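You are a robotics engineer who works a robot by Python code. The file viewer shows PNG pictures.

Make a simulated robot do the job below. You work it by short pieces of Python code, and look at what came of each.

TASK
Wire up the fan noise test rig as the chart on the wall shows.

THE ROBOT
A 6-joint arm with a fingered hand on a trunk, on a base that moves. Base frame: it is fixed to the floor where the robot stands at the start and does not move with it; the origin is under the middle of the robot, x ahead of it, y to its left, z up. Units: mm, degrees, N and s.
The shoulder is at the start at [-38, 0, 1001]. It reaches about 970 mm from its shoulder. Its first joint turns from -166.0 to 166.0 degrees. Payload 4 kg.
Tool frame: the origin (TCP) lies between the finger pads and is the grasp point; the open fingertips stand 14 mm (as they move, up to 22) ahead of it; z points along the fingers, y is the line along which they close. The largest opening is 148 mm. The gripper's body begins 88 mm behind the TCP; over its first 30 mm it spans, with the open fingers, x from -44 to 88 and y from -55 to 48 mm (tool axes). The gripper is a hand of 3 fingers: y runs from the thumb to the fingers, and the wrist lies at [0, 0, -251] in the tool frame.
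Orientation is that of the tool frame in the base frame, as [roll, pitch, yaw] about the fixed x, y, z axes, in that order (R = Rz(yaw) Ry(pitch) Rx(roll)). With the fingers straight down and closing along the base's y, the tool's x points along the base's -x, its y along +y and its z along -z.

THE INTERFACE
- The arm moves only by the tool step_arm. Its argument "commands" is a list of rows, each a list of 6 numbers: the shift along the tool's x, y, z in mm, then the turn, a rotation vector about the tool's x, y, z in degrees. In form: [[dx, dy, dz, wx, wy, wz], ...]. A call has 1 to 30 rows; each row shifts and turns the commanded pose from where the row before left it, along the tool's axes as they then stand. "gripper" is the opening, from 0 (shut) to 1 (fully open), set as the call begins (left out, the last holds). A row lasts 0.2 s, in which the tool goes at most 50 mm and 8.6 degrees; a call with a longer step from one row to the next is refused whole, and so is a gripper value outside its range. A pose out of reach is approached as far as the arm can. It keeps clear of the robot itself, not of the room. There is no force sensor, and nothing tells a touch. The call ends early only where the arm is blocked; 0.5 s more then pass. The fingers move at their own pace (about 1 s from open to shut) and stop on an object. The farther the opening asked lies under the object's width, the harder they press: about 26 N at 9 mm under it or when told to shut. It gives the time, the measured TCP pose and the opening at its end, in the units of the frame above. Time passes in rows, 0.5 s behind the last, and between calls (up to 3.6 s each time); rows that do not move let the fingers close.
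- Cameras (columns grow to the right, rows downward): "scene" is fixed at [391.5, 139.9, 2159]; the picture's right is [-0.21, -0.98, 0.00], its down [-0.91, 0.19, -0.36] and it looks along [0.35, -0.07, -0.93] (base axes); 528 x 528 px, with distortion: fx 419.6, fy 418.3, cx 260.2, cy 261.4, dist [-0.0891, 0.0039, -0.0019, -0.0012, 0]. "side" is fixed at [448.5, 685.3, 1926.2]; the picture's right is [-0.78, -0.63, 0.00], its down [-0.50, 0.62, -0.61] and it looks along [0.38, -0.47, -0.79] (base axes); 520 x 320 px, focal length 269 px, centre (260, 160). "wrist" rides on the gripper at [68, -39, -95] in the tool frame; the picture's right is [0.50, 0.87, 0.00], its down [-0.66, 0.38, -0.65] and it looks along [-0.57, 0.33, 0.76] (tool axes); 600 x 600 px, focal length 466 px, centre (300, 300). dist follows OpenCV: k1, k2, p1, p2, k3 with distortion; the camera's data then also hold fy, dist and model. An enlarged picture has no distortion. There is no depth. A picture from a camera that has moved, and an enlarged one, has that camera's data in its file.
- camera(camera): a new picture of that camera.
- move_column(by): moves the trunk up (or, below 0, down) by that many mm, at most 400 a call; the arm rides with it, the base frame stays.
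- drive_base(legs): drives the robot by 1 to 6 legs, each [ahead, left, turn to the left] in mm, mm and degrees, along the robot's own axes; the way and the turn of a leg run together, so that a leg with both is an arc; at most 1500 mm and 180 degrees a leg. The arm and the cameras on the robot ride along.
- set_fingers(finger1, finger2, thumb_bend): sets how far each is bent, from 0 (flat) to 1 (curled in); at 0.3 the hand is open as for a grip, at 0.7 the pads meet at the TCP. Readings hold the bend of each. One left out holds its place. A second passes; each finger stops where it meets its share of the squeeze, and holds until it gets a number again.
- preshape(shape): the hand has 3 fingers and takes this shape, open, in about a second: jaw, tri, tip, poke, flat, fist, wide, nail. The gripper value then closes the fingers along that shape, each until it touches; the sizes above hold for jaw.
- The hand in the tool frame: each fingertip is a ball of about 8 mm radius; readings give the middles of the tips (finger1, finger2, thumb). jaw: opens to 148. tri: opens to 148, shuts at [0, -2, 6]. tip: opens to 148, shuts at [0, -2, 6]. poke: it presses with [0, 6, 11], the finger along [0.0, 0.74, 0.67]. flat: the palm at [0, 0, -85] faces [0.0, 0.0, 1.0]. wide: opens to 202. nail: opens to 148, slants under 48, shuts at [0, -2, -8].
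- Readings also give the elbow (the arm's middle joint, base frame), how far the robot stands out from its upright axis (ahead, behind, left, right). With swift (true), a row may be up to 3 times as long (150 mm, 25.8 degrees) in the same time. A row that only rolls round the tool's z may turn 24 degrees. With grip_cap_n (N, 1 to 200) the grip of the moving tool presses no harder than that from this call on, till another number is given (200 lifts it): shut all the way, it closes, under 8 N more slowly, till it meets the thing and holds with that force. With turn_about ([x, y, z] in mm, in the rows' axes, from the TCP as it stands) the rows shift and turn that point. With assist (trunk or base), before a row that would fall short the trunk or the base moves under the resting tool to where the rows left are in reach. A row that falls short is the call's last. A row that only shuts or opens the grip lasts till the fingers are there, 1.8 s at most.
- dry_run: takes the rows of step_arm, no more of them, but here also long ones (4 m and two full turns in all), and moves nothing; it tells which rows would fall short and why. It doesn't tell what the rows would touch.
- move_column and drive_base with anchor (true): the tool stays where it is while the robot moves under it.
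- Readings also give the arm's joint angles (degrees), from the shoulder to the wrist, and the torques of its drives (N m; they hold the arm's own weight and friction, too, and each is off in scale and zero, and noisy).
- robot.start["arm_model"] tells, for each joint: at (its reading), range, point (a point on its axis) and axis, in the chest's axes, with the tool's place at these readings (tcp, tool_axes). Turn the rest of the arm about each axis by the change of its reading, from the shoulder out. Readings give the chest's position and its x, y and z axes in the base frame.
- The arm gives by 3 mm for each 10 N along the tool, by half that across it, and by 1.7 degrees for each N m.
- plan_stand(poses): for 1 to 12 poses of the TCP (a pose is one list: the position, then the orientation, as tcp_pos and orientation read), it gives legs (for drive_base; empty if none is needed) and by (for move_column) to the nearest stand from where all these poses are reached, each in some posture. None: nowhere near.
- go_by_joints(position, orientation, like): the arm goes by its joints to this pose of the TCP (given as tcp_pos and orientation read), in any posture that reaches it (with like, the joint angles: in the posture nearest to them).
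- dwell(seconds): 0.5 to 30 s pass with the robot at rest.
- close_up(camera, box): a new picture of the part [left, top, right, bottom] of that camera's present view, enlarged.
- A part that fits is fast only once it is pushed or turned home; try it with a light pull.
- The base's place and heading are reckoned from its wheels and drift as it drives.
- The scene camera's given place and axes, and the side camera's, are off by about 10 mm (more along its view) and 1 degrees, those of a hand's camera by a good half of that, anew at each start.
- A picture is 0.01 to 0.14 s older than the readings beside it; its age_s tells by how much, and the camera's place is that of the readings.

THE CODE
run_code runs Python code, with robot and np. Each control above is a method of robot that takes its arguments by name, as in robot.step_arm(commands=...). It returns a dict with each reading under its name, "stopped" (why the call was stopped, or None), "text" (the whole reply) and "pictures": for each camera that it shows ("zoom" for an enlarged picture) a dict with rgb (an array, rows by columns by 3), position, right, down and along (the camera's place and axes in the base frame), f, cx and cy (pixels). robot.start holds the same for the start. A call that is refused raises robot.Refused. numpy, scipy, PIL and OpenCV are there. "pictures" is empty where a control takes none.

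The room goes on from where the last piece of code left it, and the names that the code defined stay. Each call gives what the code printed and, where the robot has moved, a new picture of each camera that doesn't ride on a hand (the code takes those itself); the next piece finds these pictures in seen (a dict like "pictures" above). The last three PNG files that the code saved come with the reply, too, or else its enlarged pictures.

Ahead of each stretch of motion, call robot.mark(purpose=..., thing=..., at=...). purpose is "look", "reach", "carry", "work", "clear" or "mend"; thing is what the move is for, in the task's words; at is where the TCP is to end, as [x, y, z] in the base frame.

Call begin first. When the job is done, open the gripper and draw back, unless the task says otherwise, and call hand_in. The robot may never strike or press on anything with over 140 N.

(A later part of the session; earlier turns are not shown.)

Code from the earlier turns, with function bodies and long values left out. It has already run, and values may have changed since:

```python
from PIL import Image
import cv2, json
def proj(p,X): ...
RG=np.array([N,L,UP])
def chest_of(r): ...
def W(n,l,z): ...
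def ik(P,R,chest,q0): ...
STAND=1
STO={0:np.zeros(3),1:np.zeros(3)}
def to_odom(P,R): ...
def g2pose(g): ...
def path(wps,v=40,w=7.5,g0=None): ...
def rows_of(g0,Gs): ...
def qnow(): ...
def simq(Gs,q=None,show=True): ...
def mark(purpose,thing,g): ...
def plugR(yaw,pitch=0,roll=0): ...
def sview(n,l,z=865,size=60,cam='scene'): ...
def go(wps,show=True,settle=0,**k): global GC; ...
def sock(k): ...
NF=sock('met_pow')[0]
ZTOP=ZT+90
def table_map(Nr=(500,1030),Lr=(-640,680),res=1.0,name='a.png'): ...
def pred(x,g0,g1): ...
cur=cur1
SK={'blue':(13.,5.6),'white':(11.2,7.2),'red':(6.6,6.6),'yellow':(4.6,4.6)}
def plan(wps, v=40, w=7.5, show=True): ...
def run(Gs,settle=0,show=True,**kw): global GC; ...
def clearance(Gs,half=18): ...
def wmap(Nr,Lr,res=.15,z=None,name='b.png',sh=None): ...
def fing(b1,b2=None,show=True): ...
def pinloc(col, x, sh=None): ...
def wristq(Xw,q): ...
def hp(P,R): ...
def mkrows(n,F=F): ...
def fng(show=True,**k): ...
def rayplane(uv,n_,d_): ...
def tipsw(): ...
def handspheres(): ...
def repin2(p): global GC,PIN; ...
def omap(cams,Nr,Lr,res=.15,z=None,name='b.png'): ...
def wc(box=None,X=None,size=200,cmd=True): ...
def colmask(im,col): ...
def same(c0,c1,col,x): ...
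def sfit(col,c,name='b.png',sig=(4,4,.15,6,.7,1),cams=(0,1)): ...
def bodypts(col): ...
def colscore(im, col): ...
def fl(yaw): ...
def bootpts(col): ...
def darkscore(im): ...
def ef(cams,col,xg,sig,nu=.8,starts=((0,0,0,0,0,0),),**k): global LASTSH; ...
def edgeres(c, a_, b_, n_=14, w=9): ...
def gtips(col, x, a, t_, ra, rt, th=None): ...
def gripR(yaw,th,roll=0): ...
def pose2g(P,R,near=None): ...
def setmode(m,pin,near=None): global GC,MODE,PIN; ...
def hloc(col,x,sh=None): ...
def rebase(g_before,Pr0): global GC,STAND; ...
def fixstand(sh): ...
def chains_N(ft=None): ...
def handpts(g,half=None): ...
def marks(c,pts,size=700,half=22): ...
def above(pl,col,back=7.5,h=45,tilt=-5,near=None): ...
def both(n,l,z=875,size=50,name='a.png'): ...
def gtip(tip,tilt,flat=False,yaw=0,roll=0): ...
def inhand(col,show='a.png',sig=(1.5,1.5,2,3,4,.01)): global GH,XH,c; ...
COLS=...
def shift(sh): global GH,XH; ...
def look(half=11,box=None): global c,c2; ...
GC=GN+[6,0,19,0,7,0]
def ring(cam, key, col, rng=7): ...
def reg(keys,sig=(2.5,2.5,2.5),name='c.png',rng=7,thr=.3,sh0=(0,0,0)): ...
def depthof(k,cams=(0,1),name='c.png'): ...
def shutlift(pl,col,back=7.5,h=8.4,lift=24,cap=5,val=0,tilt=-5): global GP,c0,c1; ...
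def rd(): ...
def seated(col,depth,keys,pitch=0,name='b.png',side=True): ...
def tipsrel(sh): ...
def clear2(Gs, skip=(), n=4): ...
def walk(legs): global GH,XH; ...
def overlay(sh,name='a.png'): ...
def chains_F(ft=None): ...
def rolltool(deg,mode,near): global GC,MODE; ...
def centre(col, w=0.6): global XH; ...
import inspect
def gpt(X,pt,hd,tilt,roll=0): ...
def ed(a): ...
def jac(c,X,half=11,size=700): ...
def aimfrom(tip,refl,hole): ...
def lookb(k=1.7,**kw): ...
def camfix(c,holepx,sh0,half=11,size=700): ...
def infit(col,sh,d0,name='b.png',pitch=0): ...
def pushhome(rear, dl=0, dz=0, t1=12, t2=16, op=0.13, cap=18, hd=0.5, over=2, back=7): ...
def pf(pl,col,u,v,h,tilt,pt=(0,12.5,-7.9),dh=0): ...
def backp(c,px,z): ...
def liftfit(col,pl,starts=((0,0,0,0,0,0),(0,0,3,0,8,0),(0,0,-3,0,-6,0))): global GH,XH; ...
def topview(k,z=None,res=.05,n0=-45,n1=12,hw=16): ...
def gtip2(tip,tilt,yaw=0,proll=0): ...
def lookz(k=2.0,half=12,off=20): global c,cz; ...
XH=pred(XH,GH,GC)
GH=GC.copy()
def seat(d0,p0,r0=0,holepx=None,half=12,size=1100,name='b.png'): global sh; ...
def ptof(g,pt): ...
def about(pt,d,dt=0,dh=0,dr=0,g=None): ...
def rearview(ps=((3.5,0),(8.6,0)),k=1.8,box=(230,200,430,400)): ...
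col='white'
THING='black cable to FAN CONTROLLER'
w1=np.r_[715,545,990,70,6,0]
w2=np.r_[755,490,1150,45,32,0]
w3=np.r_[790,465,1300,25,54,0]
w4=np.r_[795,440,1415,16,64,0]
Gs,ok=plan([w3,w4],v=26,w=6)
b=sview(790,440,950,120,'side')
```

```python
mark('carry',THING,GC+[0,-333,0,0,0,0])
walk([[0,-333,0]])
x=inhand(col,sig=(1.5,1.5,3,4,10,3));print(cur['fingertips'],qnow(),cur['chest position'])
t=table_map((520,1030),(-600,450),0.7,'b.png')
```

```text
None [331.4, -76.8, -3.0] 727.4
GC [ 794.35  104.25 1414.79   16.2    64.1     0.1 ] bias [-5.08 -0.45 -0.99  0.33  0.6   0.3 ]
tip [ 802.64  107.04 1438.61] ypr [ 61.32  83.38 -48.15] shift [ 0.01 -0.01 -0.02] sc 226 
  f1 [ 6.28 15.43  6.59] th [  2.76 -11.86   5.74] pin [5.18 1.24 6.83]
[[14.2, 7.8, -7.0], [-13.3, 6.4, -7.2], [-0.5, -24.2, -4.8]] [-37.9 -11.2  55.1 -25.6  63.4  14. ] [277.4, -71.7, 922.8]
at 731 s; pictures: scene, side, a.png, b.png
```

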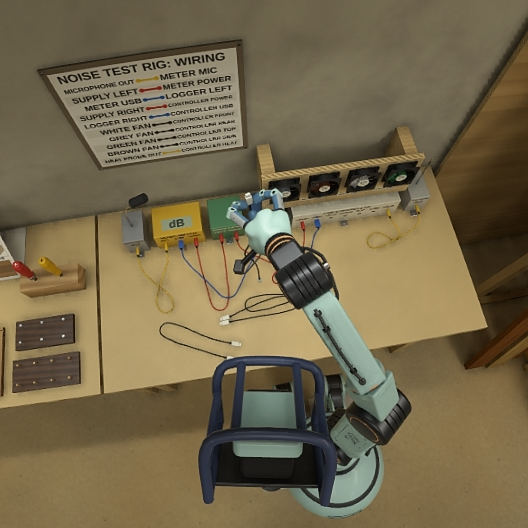

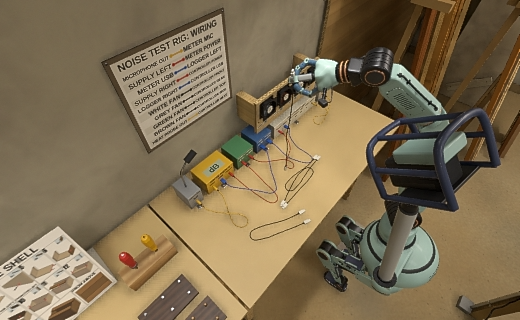

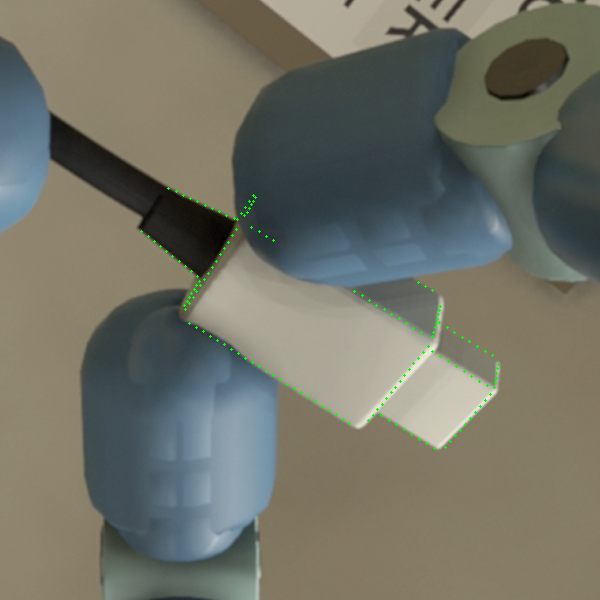

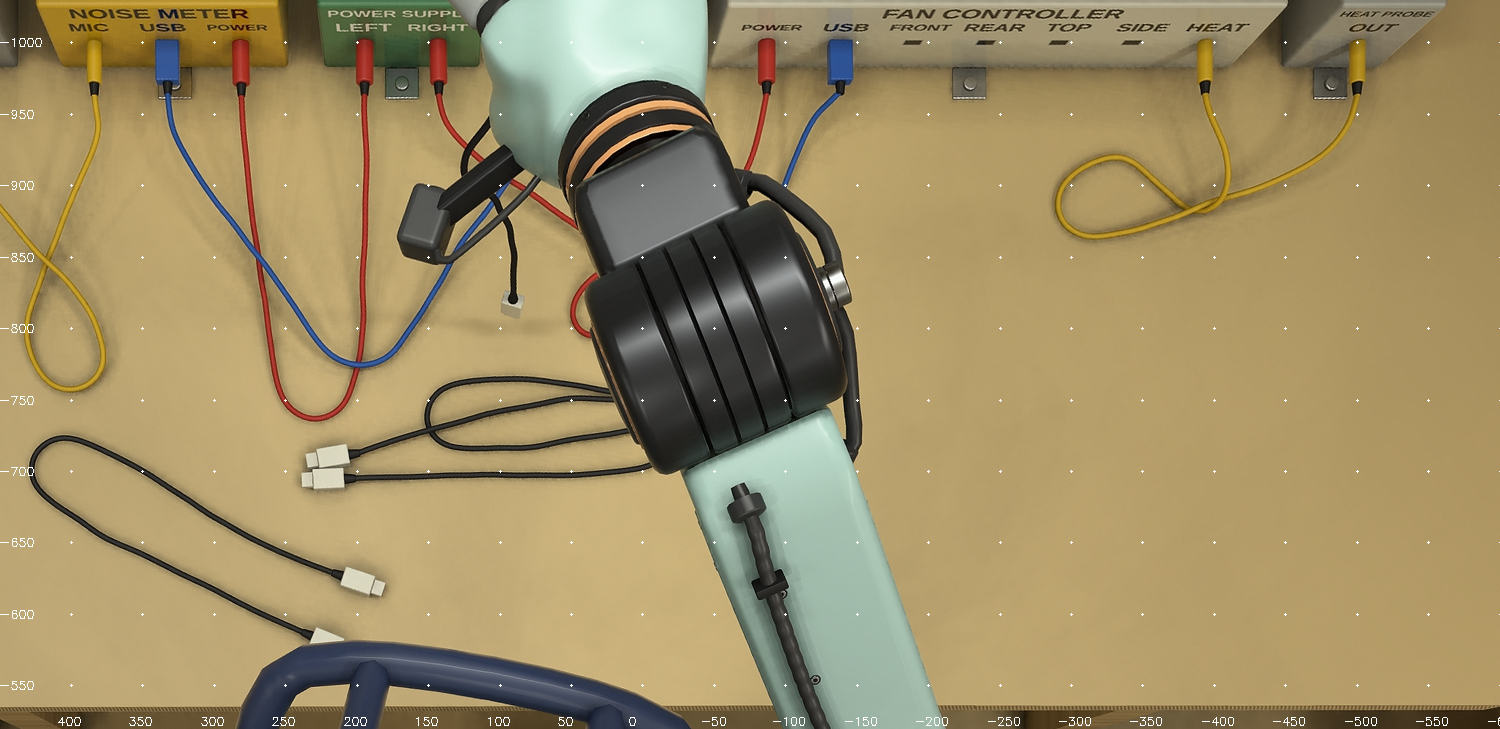

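```python
NFAN,ZFAN=994.3,1033.
def gnose(X,tilt,yaw=0):
    return gtip2(np.array(X,float),tilt,yaw,0)
gE=gtip(np.array([NFAN-22,-352,ZFAN-16]),40,flat=False,yaw=0);gE[3]=-5;print(gE,pred(XH,GH,gE))
w1=np.r_[790,-120,1415,-5,64,0];w2=np.r_[740,-380,1415,-25,64,0];w3=np.r_[690,-500,1412,-30,64,0];w4=np.r_[712,-492,1340,-26,58,0];w5=np.r_[800,-445,1190,-15,48,0];w6=np.r_[895,-385,1050,-6,41,0]
Gs,ok=plan([w1,w2,w3],v=30,w=6);Q,_=simq(Gs)
G0=GC.copy();GC=w3.copy();g0,Gb=path([w4,w5,w6,gE],v=26,w=6,g0=w3);GC=G0;simq(Gb,Q[-1]);print(clear2(Gb))
print(robot.dry_run(commands=rows_of(GC,np.array([w1,w2,w3,w4,w5,w6,gE])))['text'][:300])
```

```text
[ 954.79 -349.37  998.83   -5.     40.      0.  ] [ 972.46 -350.51 1017.      4.86   60.85  -11.86]
23 rows 1 0 every row is in reach []
n 23 end q [ 80.  10.  37.  53.  75. -30.] min [-36. -19.  37. -25.  59. -30.] max [80. 10. 62. 53. 75. 14.] step [9. 3. 4. 7. 1. 4.] err 0.0
n 22 end q [ 33.  18.  74.  34.  44. -43.] min [ 33.   4.  41.  34.  44. -50.] max [ 79.  18.  77.  53.  74. -32.] step [3. 2. 6. 2. 2. 3.] err 0.0
[(28.8, 'fans', 'f1dippip'), (35.8, 'fans', 'f2dippip'), (46.9, 'device', 'f1tip'), (48.2, 'device', 'f2tip')]
would fall short: row 2, 3, 4, 5, 6 (row 2: the arm would meet the robot's body; short by 179.0 mm and 13.0 degrees; another posture of the arm reaches the last pose; with assist the robot looks for a place from which the rows are in reach)
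fingertips at the last pose, as now bent (base frame): [[94
at 731 s; pictures: scene, side
```

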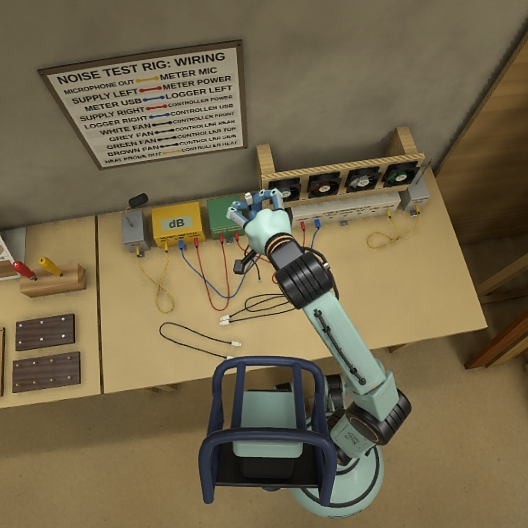

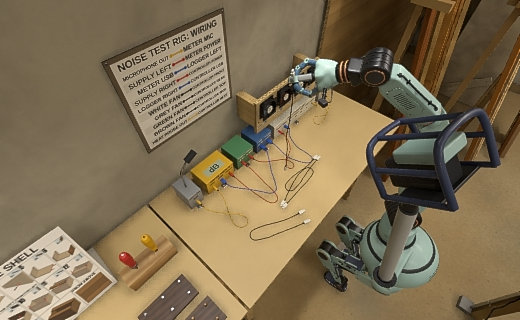

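```python
w1=np.r_[800,-120,1415,-10,64,0];w2=np.r_[755,-370,1415,-36,64,0];w3=np.r_[700,-495,1412,-47,64,0];w4=np.r_[718,-488,1340,-42,58,0];w5=np.r_[800,-445,1190,-26,48,0];w6=np.r_[895,-385,1050,-10,41,0]
g0,Ga=path([w1,w2,w3],v=34,w=6,g0=GC.copy());g0,Gb=path([w4,w5,w6,gE],v=26,w=6,g0=w3);Gall=np.vstack([Ga,Gb]);simq(Gall)
sub=Gall[np.unique(np.linspace(0,len(Gall)-1,30).round().astype(int))]
print(len(Ga),len(Gb),robot.dry_run(commands=rows_of(GC,sub))['text'][:300])
```

```text
n 43 end q [ 33.  18.  74.  34.  44. -43.] min [-36. -17.  42. -26.  44. -44.] max [69. 18. 78. 36. 65. 15.] step [8. 2. 5. 5. 1. 3.] err 0.0
21 22 every row is in reach
fingertips at the last pose, as now bent (base frame): [[943.0, -383.0, 1001.0], [938.0, -411.0, 1001.0], [919.0, -394.0, 981.0]]
at 731 s; pictures: scene, side
```

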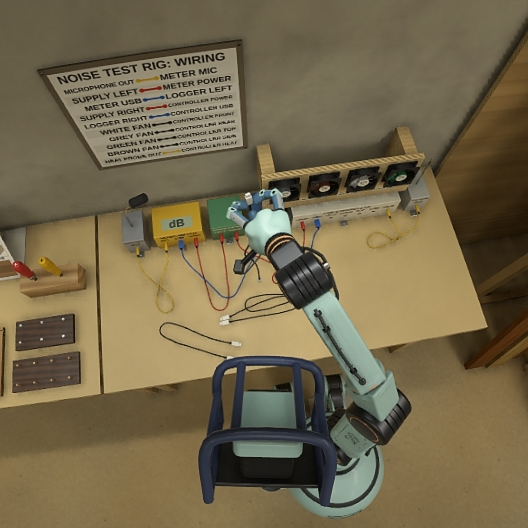

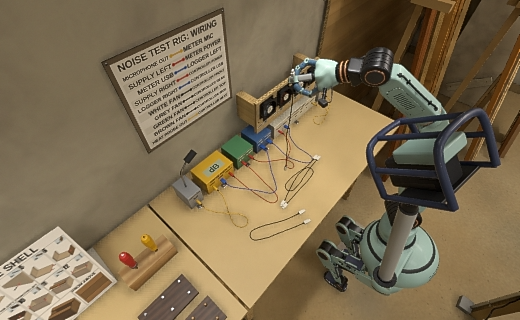

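```python
THING='black cable to CONTROLLER SIDE'
mark('carry',THING,gE)
if run(Ga): run(Gb)
x=inhand(col,sig=(1.5,1.5,3,4,10,3));print(cur['fingertips'])
t=table_map((520,1030),(-640,0),0.6,'b.png');overlay(rd(),'c.png')
```

```text
t 735.4 g [ 699.59 -492.32 1419.16  -47.43   63.8    -0.7 ] err [-0.41  2.68  7.16 -0.43 -0.2  -0.7 ] q [68.3  5.3 38.9 25.5 66.5 -8.9] tips [[14.2, 7.8, -7.0], [-13.3, 6.4, -7.2]]
t 740.4 g [ 952.   -353.27 1003.14   -5.43   39.4    -0.6 ] err [-2.79 -3.9   4.32 -0.43 -0.6  -0.6 ] q [ 33.1  18.   73.5  32.4  44.3 -41.7] tips [[14.2, 7.8, -7.0], [-13.3, 6.4, -7.2]]
tip [ 972.9  -350.65 1017.12] ypr [  5.52  61.45 -12.27] shift [-0.01 -0.01  0.  ] sc 168 
  f1 [ 6.11 15.64  7.18] th [  2.49 -11.64   6.45] pin [4.97 1.45 7.47]
[[14.2, 7.8, -7.0], [-13.3, 6.4, -7.2], [-0.5, -24.2, -4.8]]
c_side [255.87  45.28]
c_heat [212.91 159.39]
heat_out [155.19 313.26]
b_heat [109.81 269.9 ]
f_green [401.95 294.09]
at 740 s; pictures: scene, side, a.png, b.png, c.png
```

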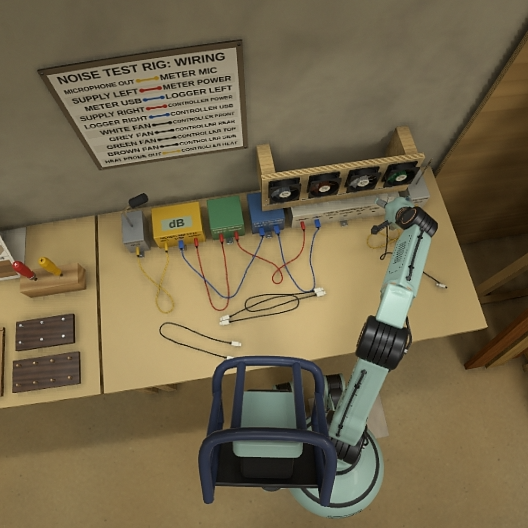

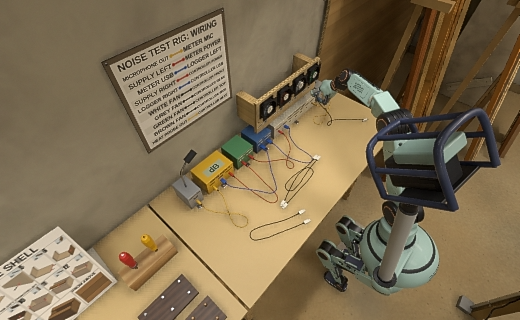

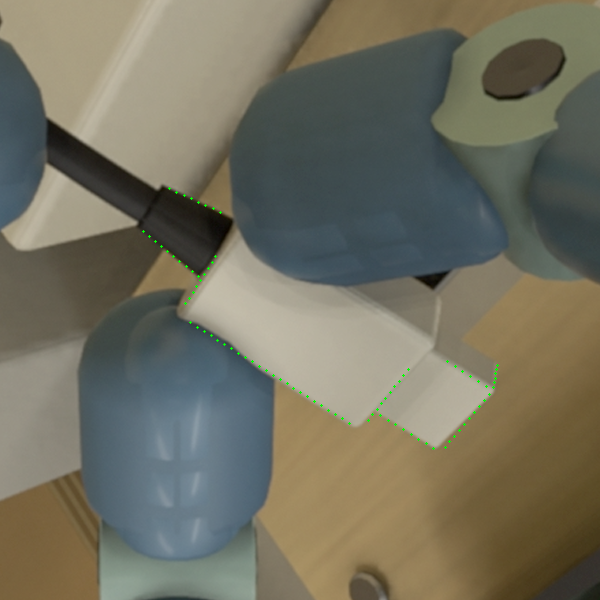

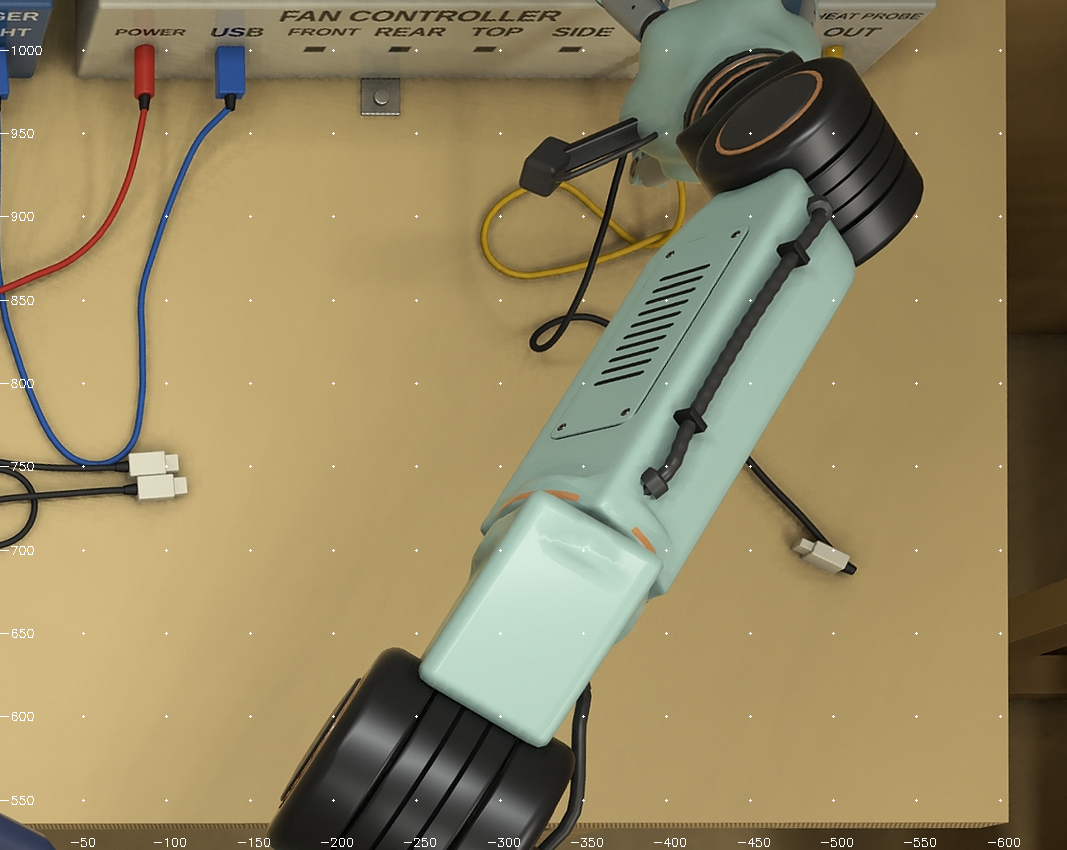

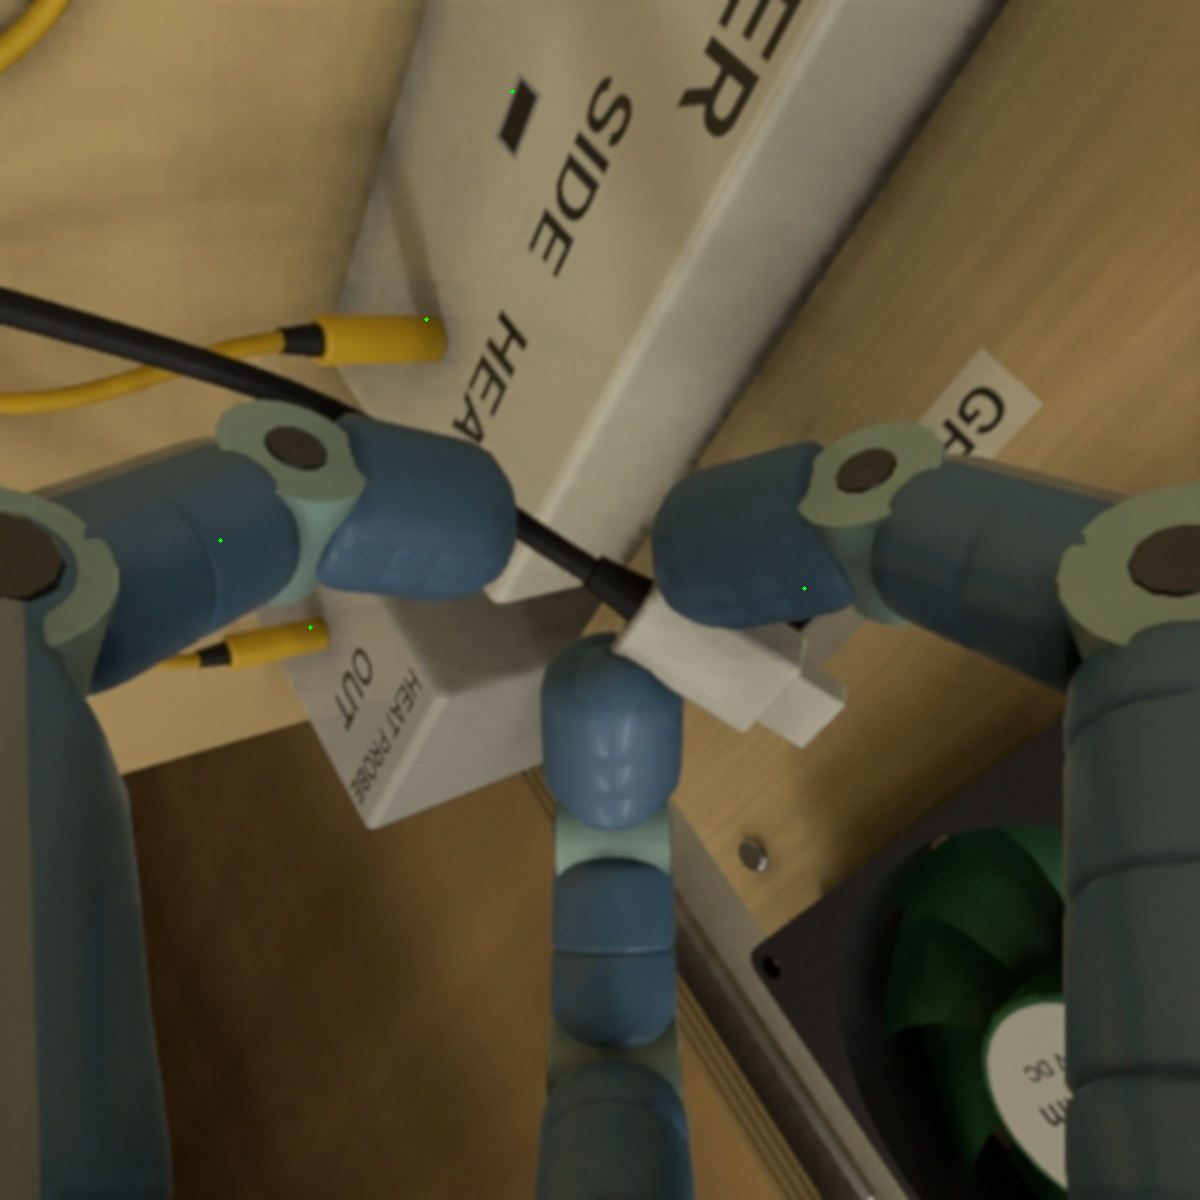

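```python
shift(rd())
sh=reg(['c_side'],sig=(4,4,1.5),rng=9,name='a.png')
cy=wc(X=W(*(sock('c_heat')-[14,0,0])),size=150);cy['position']=cy['position']+sh@RG
xx=ef([cy],'yellow',np.r_[sock('c_heat')+[14,0,0],0,0,0],(.3,.1,.1,1.5,1.5,.01),nu=3,name='b.png',skiptip=True)
overlay(sh,'c.png')
```

```text
c_side [ 0.  -2.8  4. ] 0.94
shift [-2.89  4.14 -0.65] rot [0.02 0.02 0.01] sd [1.41 0.84 1.41] chi 1.8
tip [ 998.35 -376.85  900.05] ypr [ 1.78  0.8  -0.  ] shift [-1.64  1.39  0.7 ] sc 265 
  f1 [ -1.03  42.44 103.63] th [ -5.48  15.28 102.95] pin [ -3.56  28.45 104.24]
c_side [258.68  58.72]
c_heat [216.2  168.37]
heat_out [158.61 317.59]
b_heat [113.85 274.8 ]
f_green [401.19 300.69]
at 740 s; pictures: a.png, b.png, c.png
```

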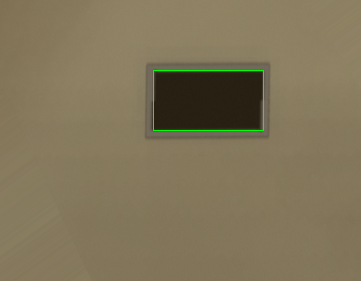

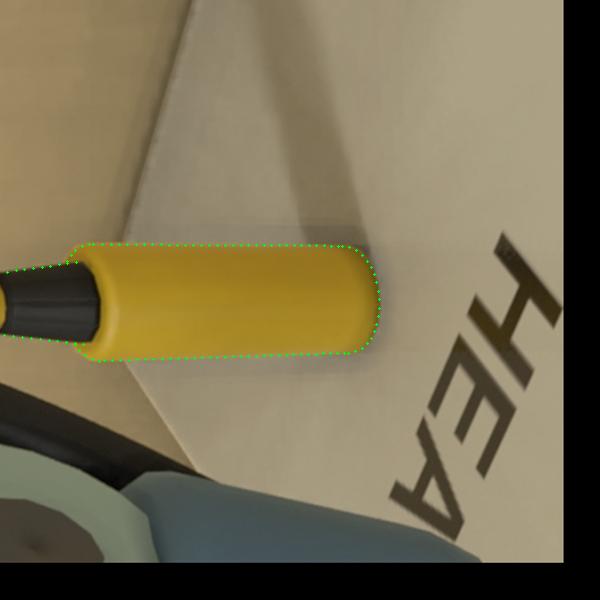

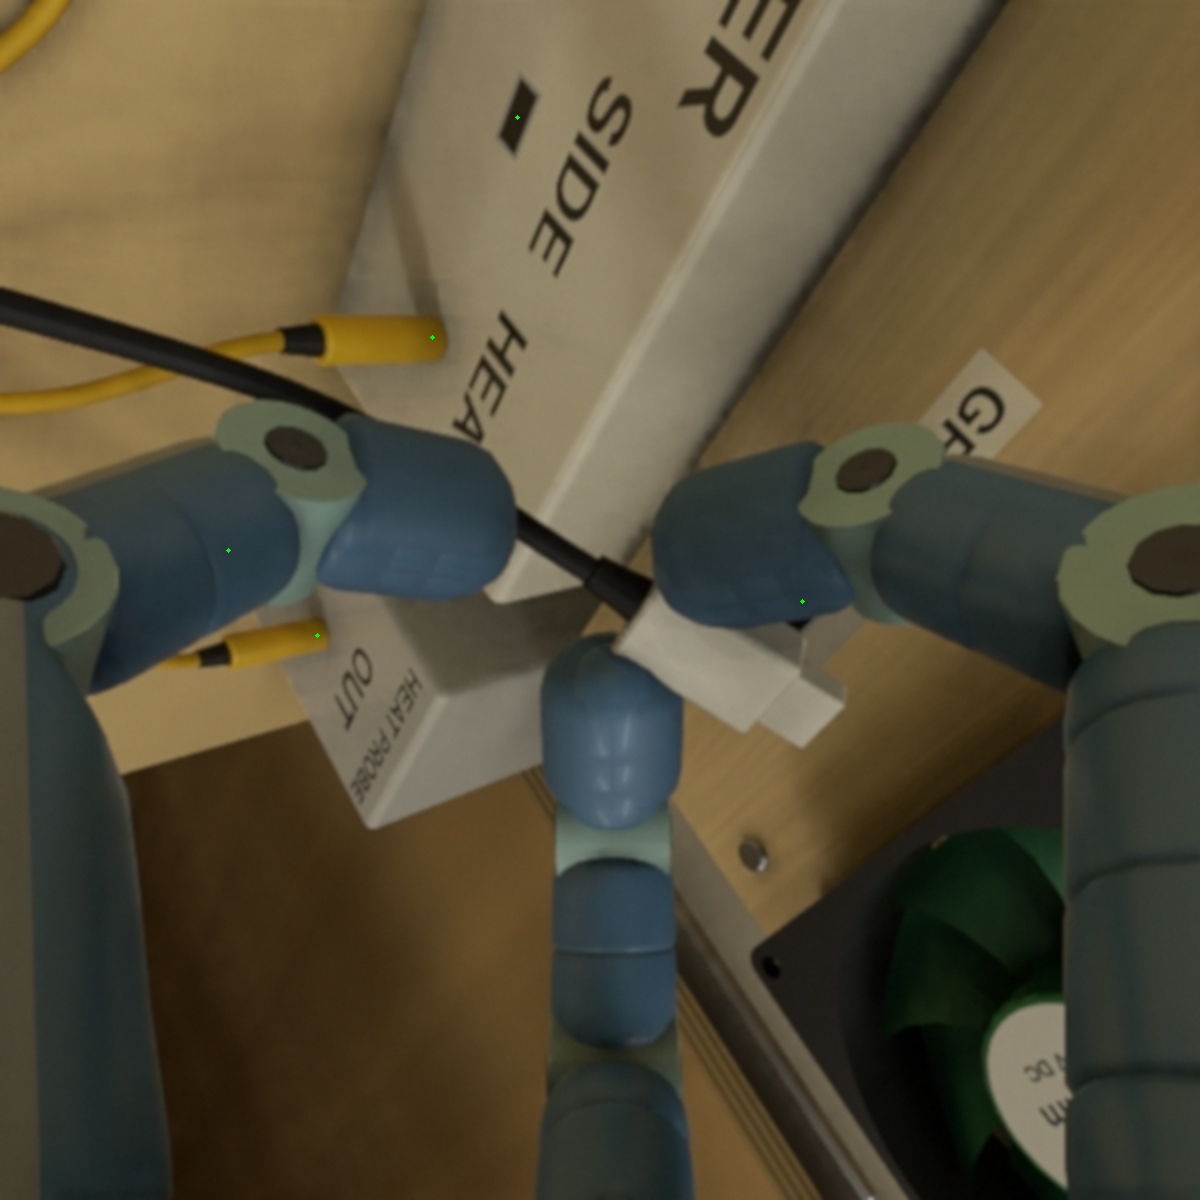

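```python
STO[STAND][:2]+=((sh-rd())*[1,1,0]@RG)[:2];shift(sh);print(rd(),GC)
cf=wc(box=(0,0,600,600));im=cv2.resize(np.clip(cf['rgb']*1.6,0,255).astype(np.uint8),(1200,1200))
def dots(im,cam,pts,cl=(0,255,0),k=2):
    for p in pts:
        uv=proj(cam,W(*p))*k+(k-1)/2;cv2.circle(im,tuple(uv.round().astype(int).tolist()),2,cl,-1)
dots(im,cf,[(NFAN,l_,ZFAN) for l_ in np.arange(-418.6,-326,4)]+[(NFAN,-418.6,z_) for z_ in np.arange(1033,1100,4)])
dots(im,cf,[(1019.3,l_,ZFAN) for l_ in np.arange(-418.6,-326,4)],(255,0,0))
dots(im,cf,[(NF,l_,ZTOP) for l_ in np.arange(-410,-300,4)]+[(1019.3,l_,ZTOP) for l_ in np.arange(-410,-300,4)],(0,200,255))
Image.fromarray(im).save('a.png')
b=sview(1000,-300,1030,44,'side');ib=cv2.resize(b['rgb'],None,fx=2,fy=2);print(ib.shape)
for lc in (-252.8,-372.6): dots(ib,b,[(NFAN,lc+d,ZFAN) for d in np.arange(-46,47,8)]+[(NFAN,lc+46,z_) for z_ in np.arange(1033,1126,8)]+[(n_,lc+46,ZFAN) for n_ in np.arange(NFAN,1020,5)])
Image.fromarray(ib).save('b.png')
```

```text
[ 0.   -0.    0.65] [ 949.21 -347.14 1002.29   -5.     40.      0.  ]
(640, 1040, 3)
at 740 s; pictures: a.png, b.png
```

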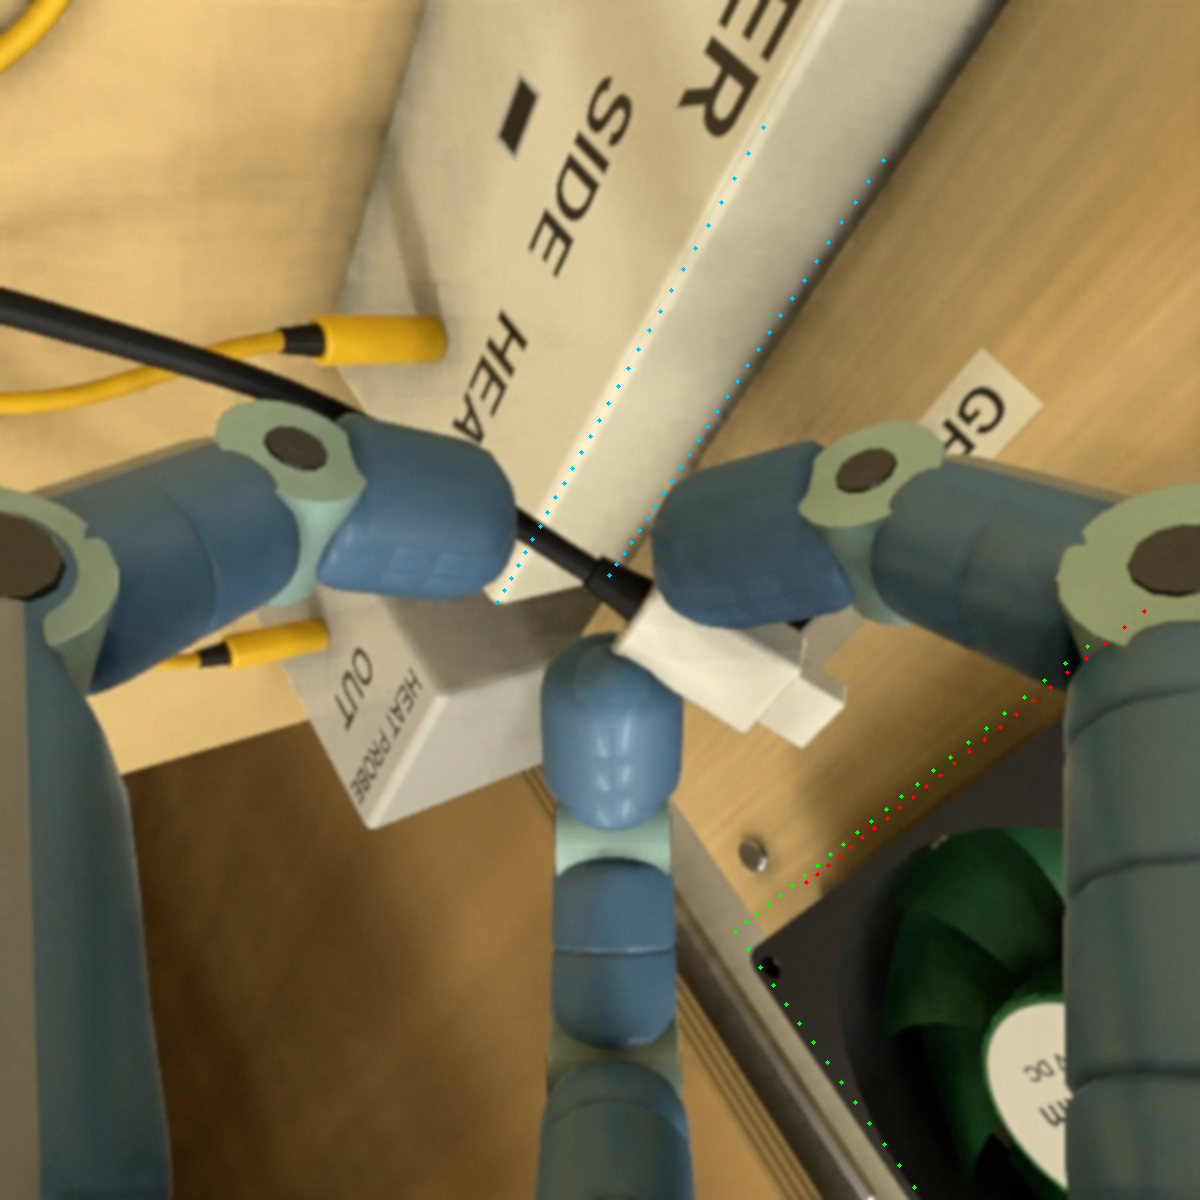

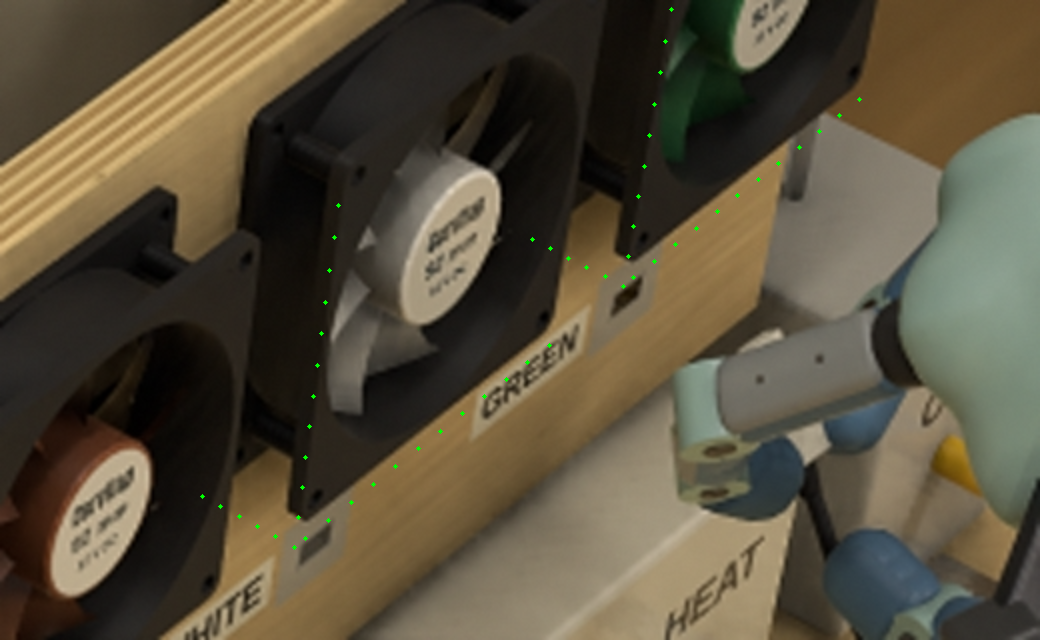

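```python
def ray(c,px):
    d=c['along']+c['right']*(px[0]-c['cx'])/c['f']+c['down']*(px[1]-c['cy'])/c['f'];return RG@c['position'],RG@(d/np.linalg.norm(d))
for px in ((790,921),(900,838),(1060,722),(753,958),(800,1035),(900,1180)):
    o,d=ray(cf,(np.array(px)-.5)/2);print(px,[(o+d*(n_-o[0])/d[0]).round(1).tolist() for n_ in (990,994.3,998)])
o,d=ray(b,(np.array((630,262))-.5)/2);print('side, green left corner',[(o+d*(z_-o[2])/d[2]).round(1).tolist() for z_ in (1036,1038,1040)])
o,d=ray(b,(np.array((865,84))-.5)/2);print('side, green right corner',[(o+d*(z_-o[2])/d[2]).round(1).tolist() for z_ in (1036,1038,1040)])
sv=sview(1000,-200,1060,70);im=cv2.resize(sv['rgb'],None,fx=2,fy=2)
for lc in (-134.3,-252.8): dots(im,sv,[(NFAN,lc+d,z_) for d in np.arange(-46,47,8) for z_ in (1038,1130)])
Image.fromarray(im).save('a.png')
```

```text
(790, 921) [[990.0, -400.2, 1037.8], [994.3, -404.5, 1037.7], [998.0, -408.2, 1037.6]]
(900, 838) [[990.0, -368.9, 1038.0], [994.3, -372.2, 1037.9], [998.0, -375.0, 1037.8]]
(1060, 722) [[990.0, -335.0, 1038.7], [994.3, -337.2, 1038.6], [998.0, -339.0, 1038.6]]
(753, 958) [[990.0, -414.1, 1038.9], [994.3, -418.9, 1038.9], [998.0, -423.0, 1038.9]]
(800, 1035) [[990.0, -415.6, 1054.3], [994.3, -420.4, 1054.8], [998.0, -424.6, 1055.2]]
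(900, 1180) [[990.0, -415.7, 1081.8], [994.3, -420.6, 1083.2], [998.0, -424.7, 1084.4]]
side, green left corner [[996.2, -331.1, 1036.0], [994.9, -328.7, 1038.0], [993.5, -326.4, 1040.0]]
side, green right corner [[994.5, -420.4, 1036.0], [993.2, -417.8, 1038.0], [991.8, -415.3, 1040.0]]
at 740 s; pictures: a.png
```

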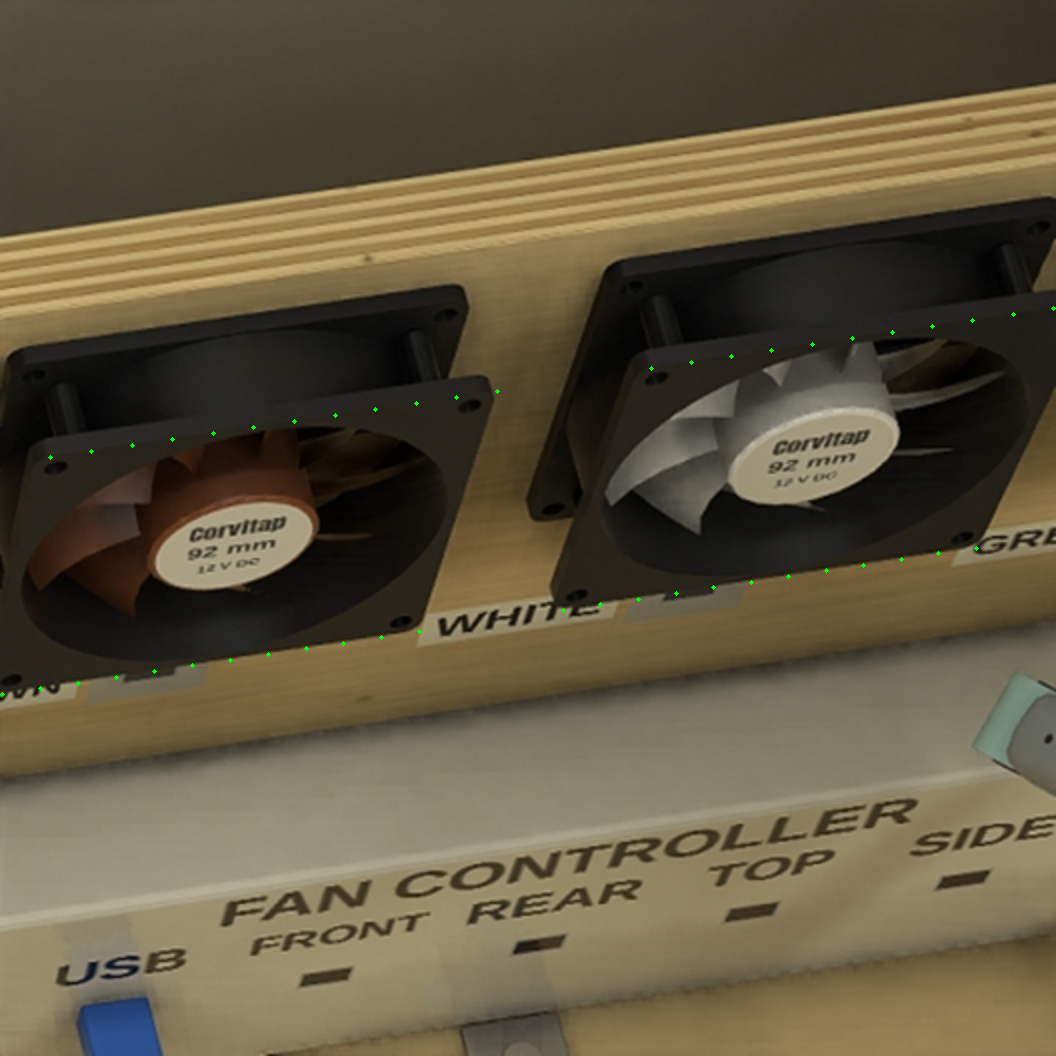

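```python
ZFAN=1038.
src=inspect.getsource(clear2).replace('(994.3,-425,1033)','(994.3,-425,1038)');exec(src)
def pinchpt():
    f=np.array(cur['fingertips']);return (f[0]+f[1])/2
def plugloc(x,X):   # point X in the plug's frame, from the tip's end
    return (RG@plugR(*x[3:])).T@(X-x[:3])
def pivot_path(lc,tilt,rho1,under=4.5,n=5,hd=-3):
    pp=pinchpt();x=pred(XH,GH,GC);loc=plugloc(x,ptof(GC,pp));rho0=x[4]-GC[4]
    r=np.hypot(loc[0],2.4-loc[2]);a0=np.degrees(np.arctan2(2.4-loc[2],-loc[0]));out=[]
    for k,rho in enumerate(np.r_[rho0,np.linspace(rho0,rho1,n)]):
        a=np.radians(tilt+rho+a0);X=np.array([NFAN+under-r*np.cos(a),lc,ZFAN-r*np.sin(a)-(5 if k==0 else 0)]);out.append(gpt(X,pp,hd,tilt))
    print('loc',loc.round(1),'rho0',round(rho0,1),'r',round(r,1));return out
Pp=pivot_path(-362,33,-25)
for g in Pp: print(g,clear2([g],n=2))
```

```text
loc [-25.3   2.    6.8] rho0 21.5 r 25.7
[ 980 -362 1015   -3   33    0] [(0.3, 'fans', 'f1dippip'), (5.0, 'fans', 'f2dippip')]
[ 980 -362 1020   -3   33    0] [(-0.3, 'fans', 'f1dippip'), (4.4, 'fans', 'f2dippip')]
[ 977 -362 1025   -3   33    0] [(1.3, 'fans', 'f1dip'), (5.8, 'fans', 'f2dip')]
[ 974 -362 1029   -3   33    0] [(3.9, 'fans', 'f1dip'), (8.3, 'fans', 'f2dip')]
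[ 973 -362 1034   -3   33    0] [(4.9, 'fans', 'f1dip'), (9.3, 'fans', 'f2dip')]
[ 972 -362 1039   -3   33    0] [(5.9, 'fans', 'f1dip'), (10.3, 'fans', 'f2dip')]
at 740 s; pictures: none, as the robot has not moved
```

```python
np.set_printoptions(precision=2,suppress=True)
Pp=pivot_path(-362,33,-25,hd=.5);print([clear2([g],n=1) for g in Pp])
mark('work',THING,Pp[-1])
go([Pp[0]+[-10,2,-4,0,2,0],Pp[0]],cmd=True,v=8);ca=wc()
go(Pp[1:],cmd=True,v=3.2);cb=wc();print(cur['fingertips'],rd())
Image.fromarray(np.hstack([ca['rgb'],cb['rgb']])).save('b.png')
```

```text
loc [-25.3   2.    6.8] rho0 21.5 r 25.7
[[(1.8, 'fans', 'f1dippip')], [(1.6, 'fans', 'f1dippip')], [(3.1, 'fans', 'f1dip')], [(5.1, 'fans', 'f1dip')], [(6.5, 'fans', 'f1dip')], [(6.9, 'fans', 'f1dip')]]
t 742.0 g [ 980.71 -363.5  1015.18    0.27   32.6    -0.4 ] err [ 0.35 -1.05 -0.78 -0.23 -0.4  -0.4 ] q [ 33.3  30.9  46.3  25.8  64.5 -36.9] tips [[14.2, 7.8, -7.0], [-13.3, 6.4, -7.2]]
t 744.5 g [ 973.8  -363.59 1039.58    0.27   32.6    -0.3 ] err [ 0.81 -1.13 -0.24 -0.23 -0.4  -0.3 ] q [ 34.   30.3  43.5  25.6  67.8 -35.9] tips [[10.2, 6.4, -8.6], [-10.6, 6.9, -8.9]]
[[10.2, 6.4, -8.6], [-10.6, 6.9, -8.9], [0.1, -28.9, -5.2]] [ 0.91  0.87 -0.44]
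at 745 s; pictures: scene, side, b.png
```

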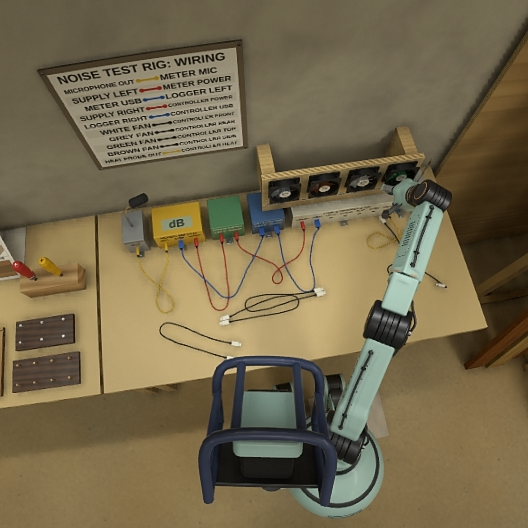

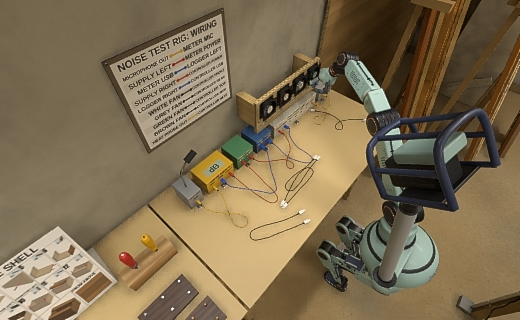

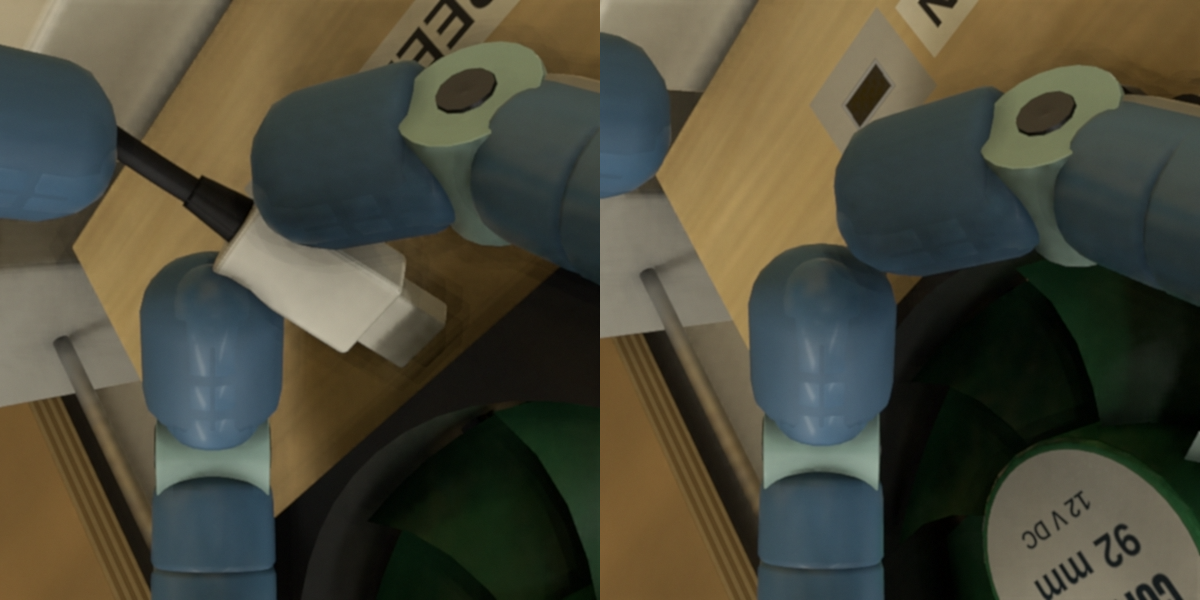

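```python
t=table_map((620,1030),(-620,-200),0.4,'a.png')
b=sview(900,-370,880,50,'side');Image.fromarray(b['rgb']).resize((1300,800)).save('b.png')
Image.fromarray(wc(box=(0,0,600,600))['rgb']).resize((1000,1000)).save('c.png')
```

```text
at 745 s; pictures: a.png, b.png, c.png
```

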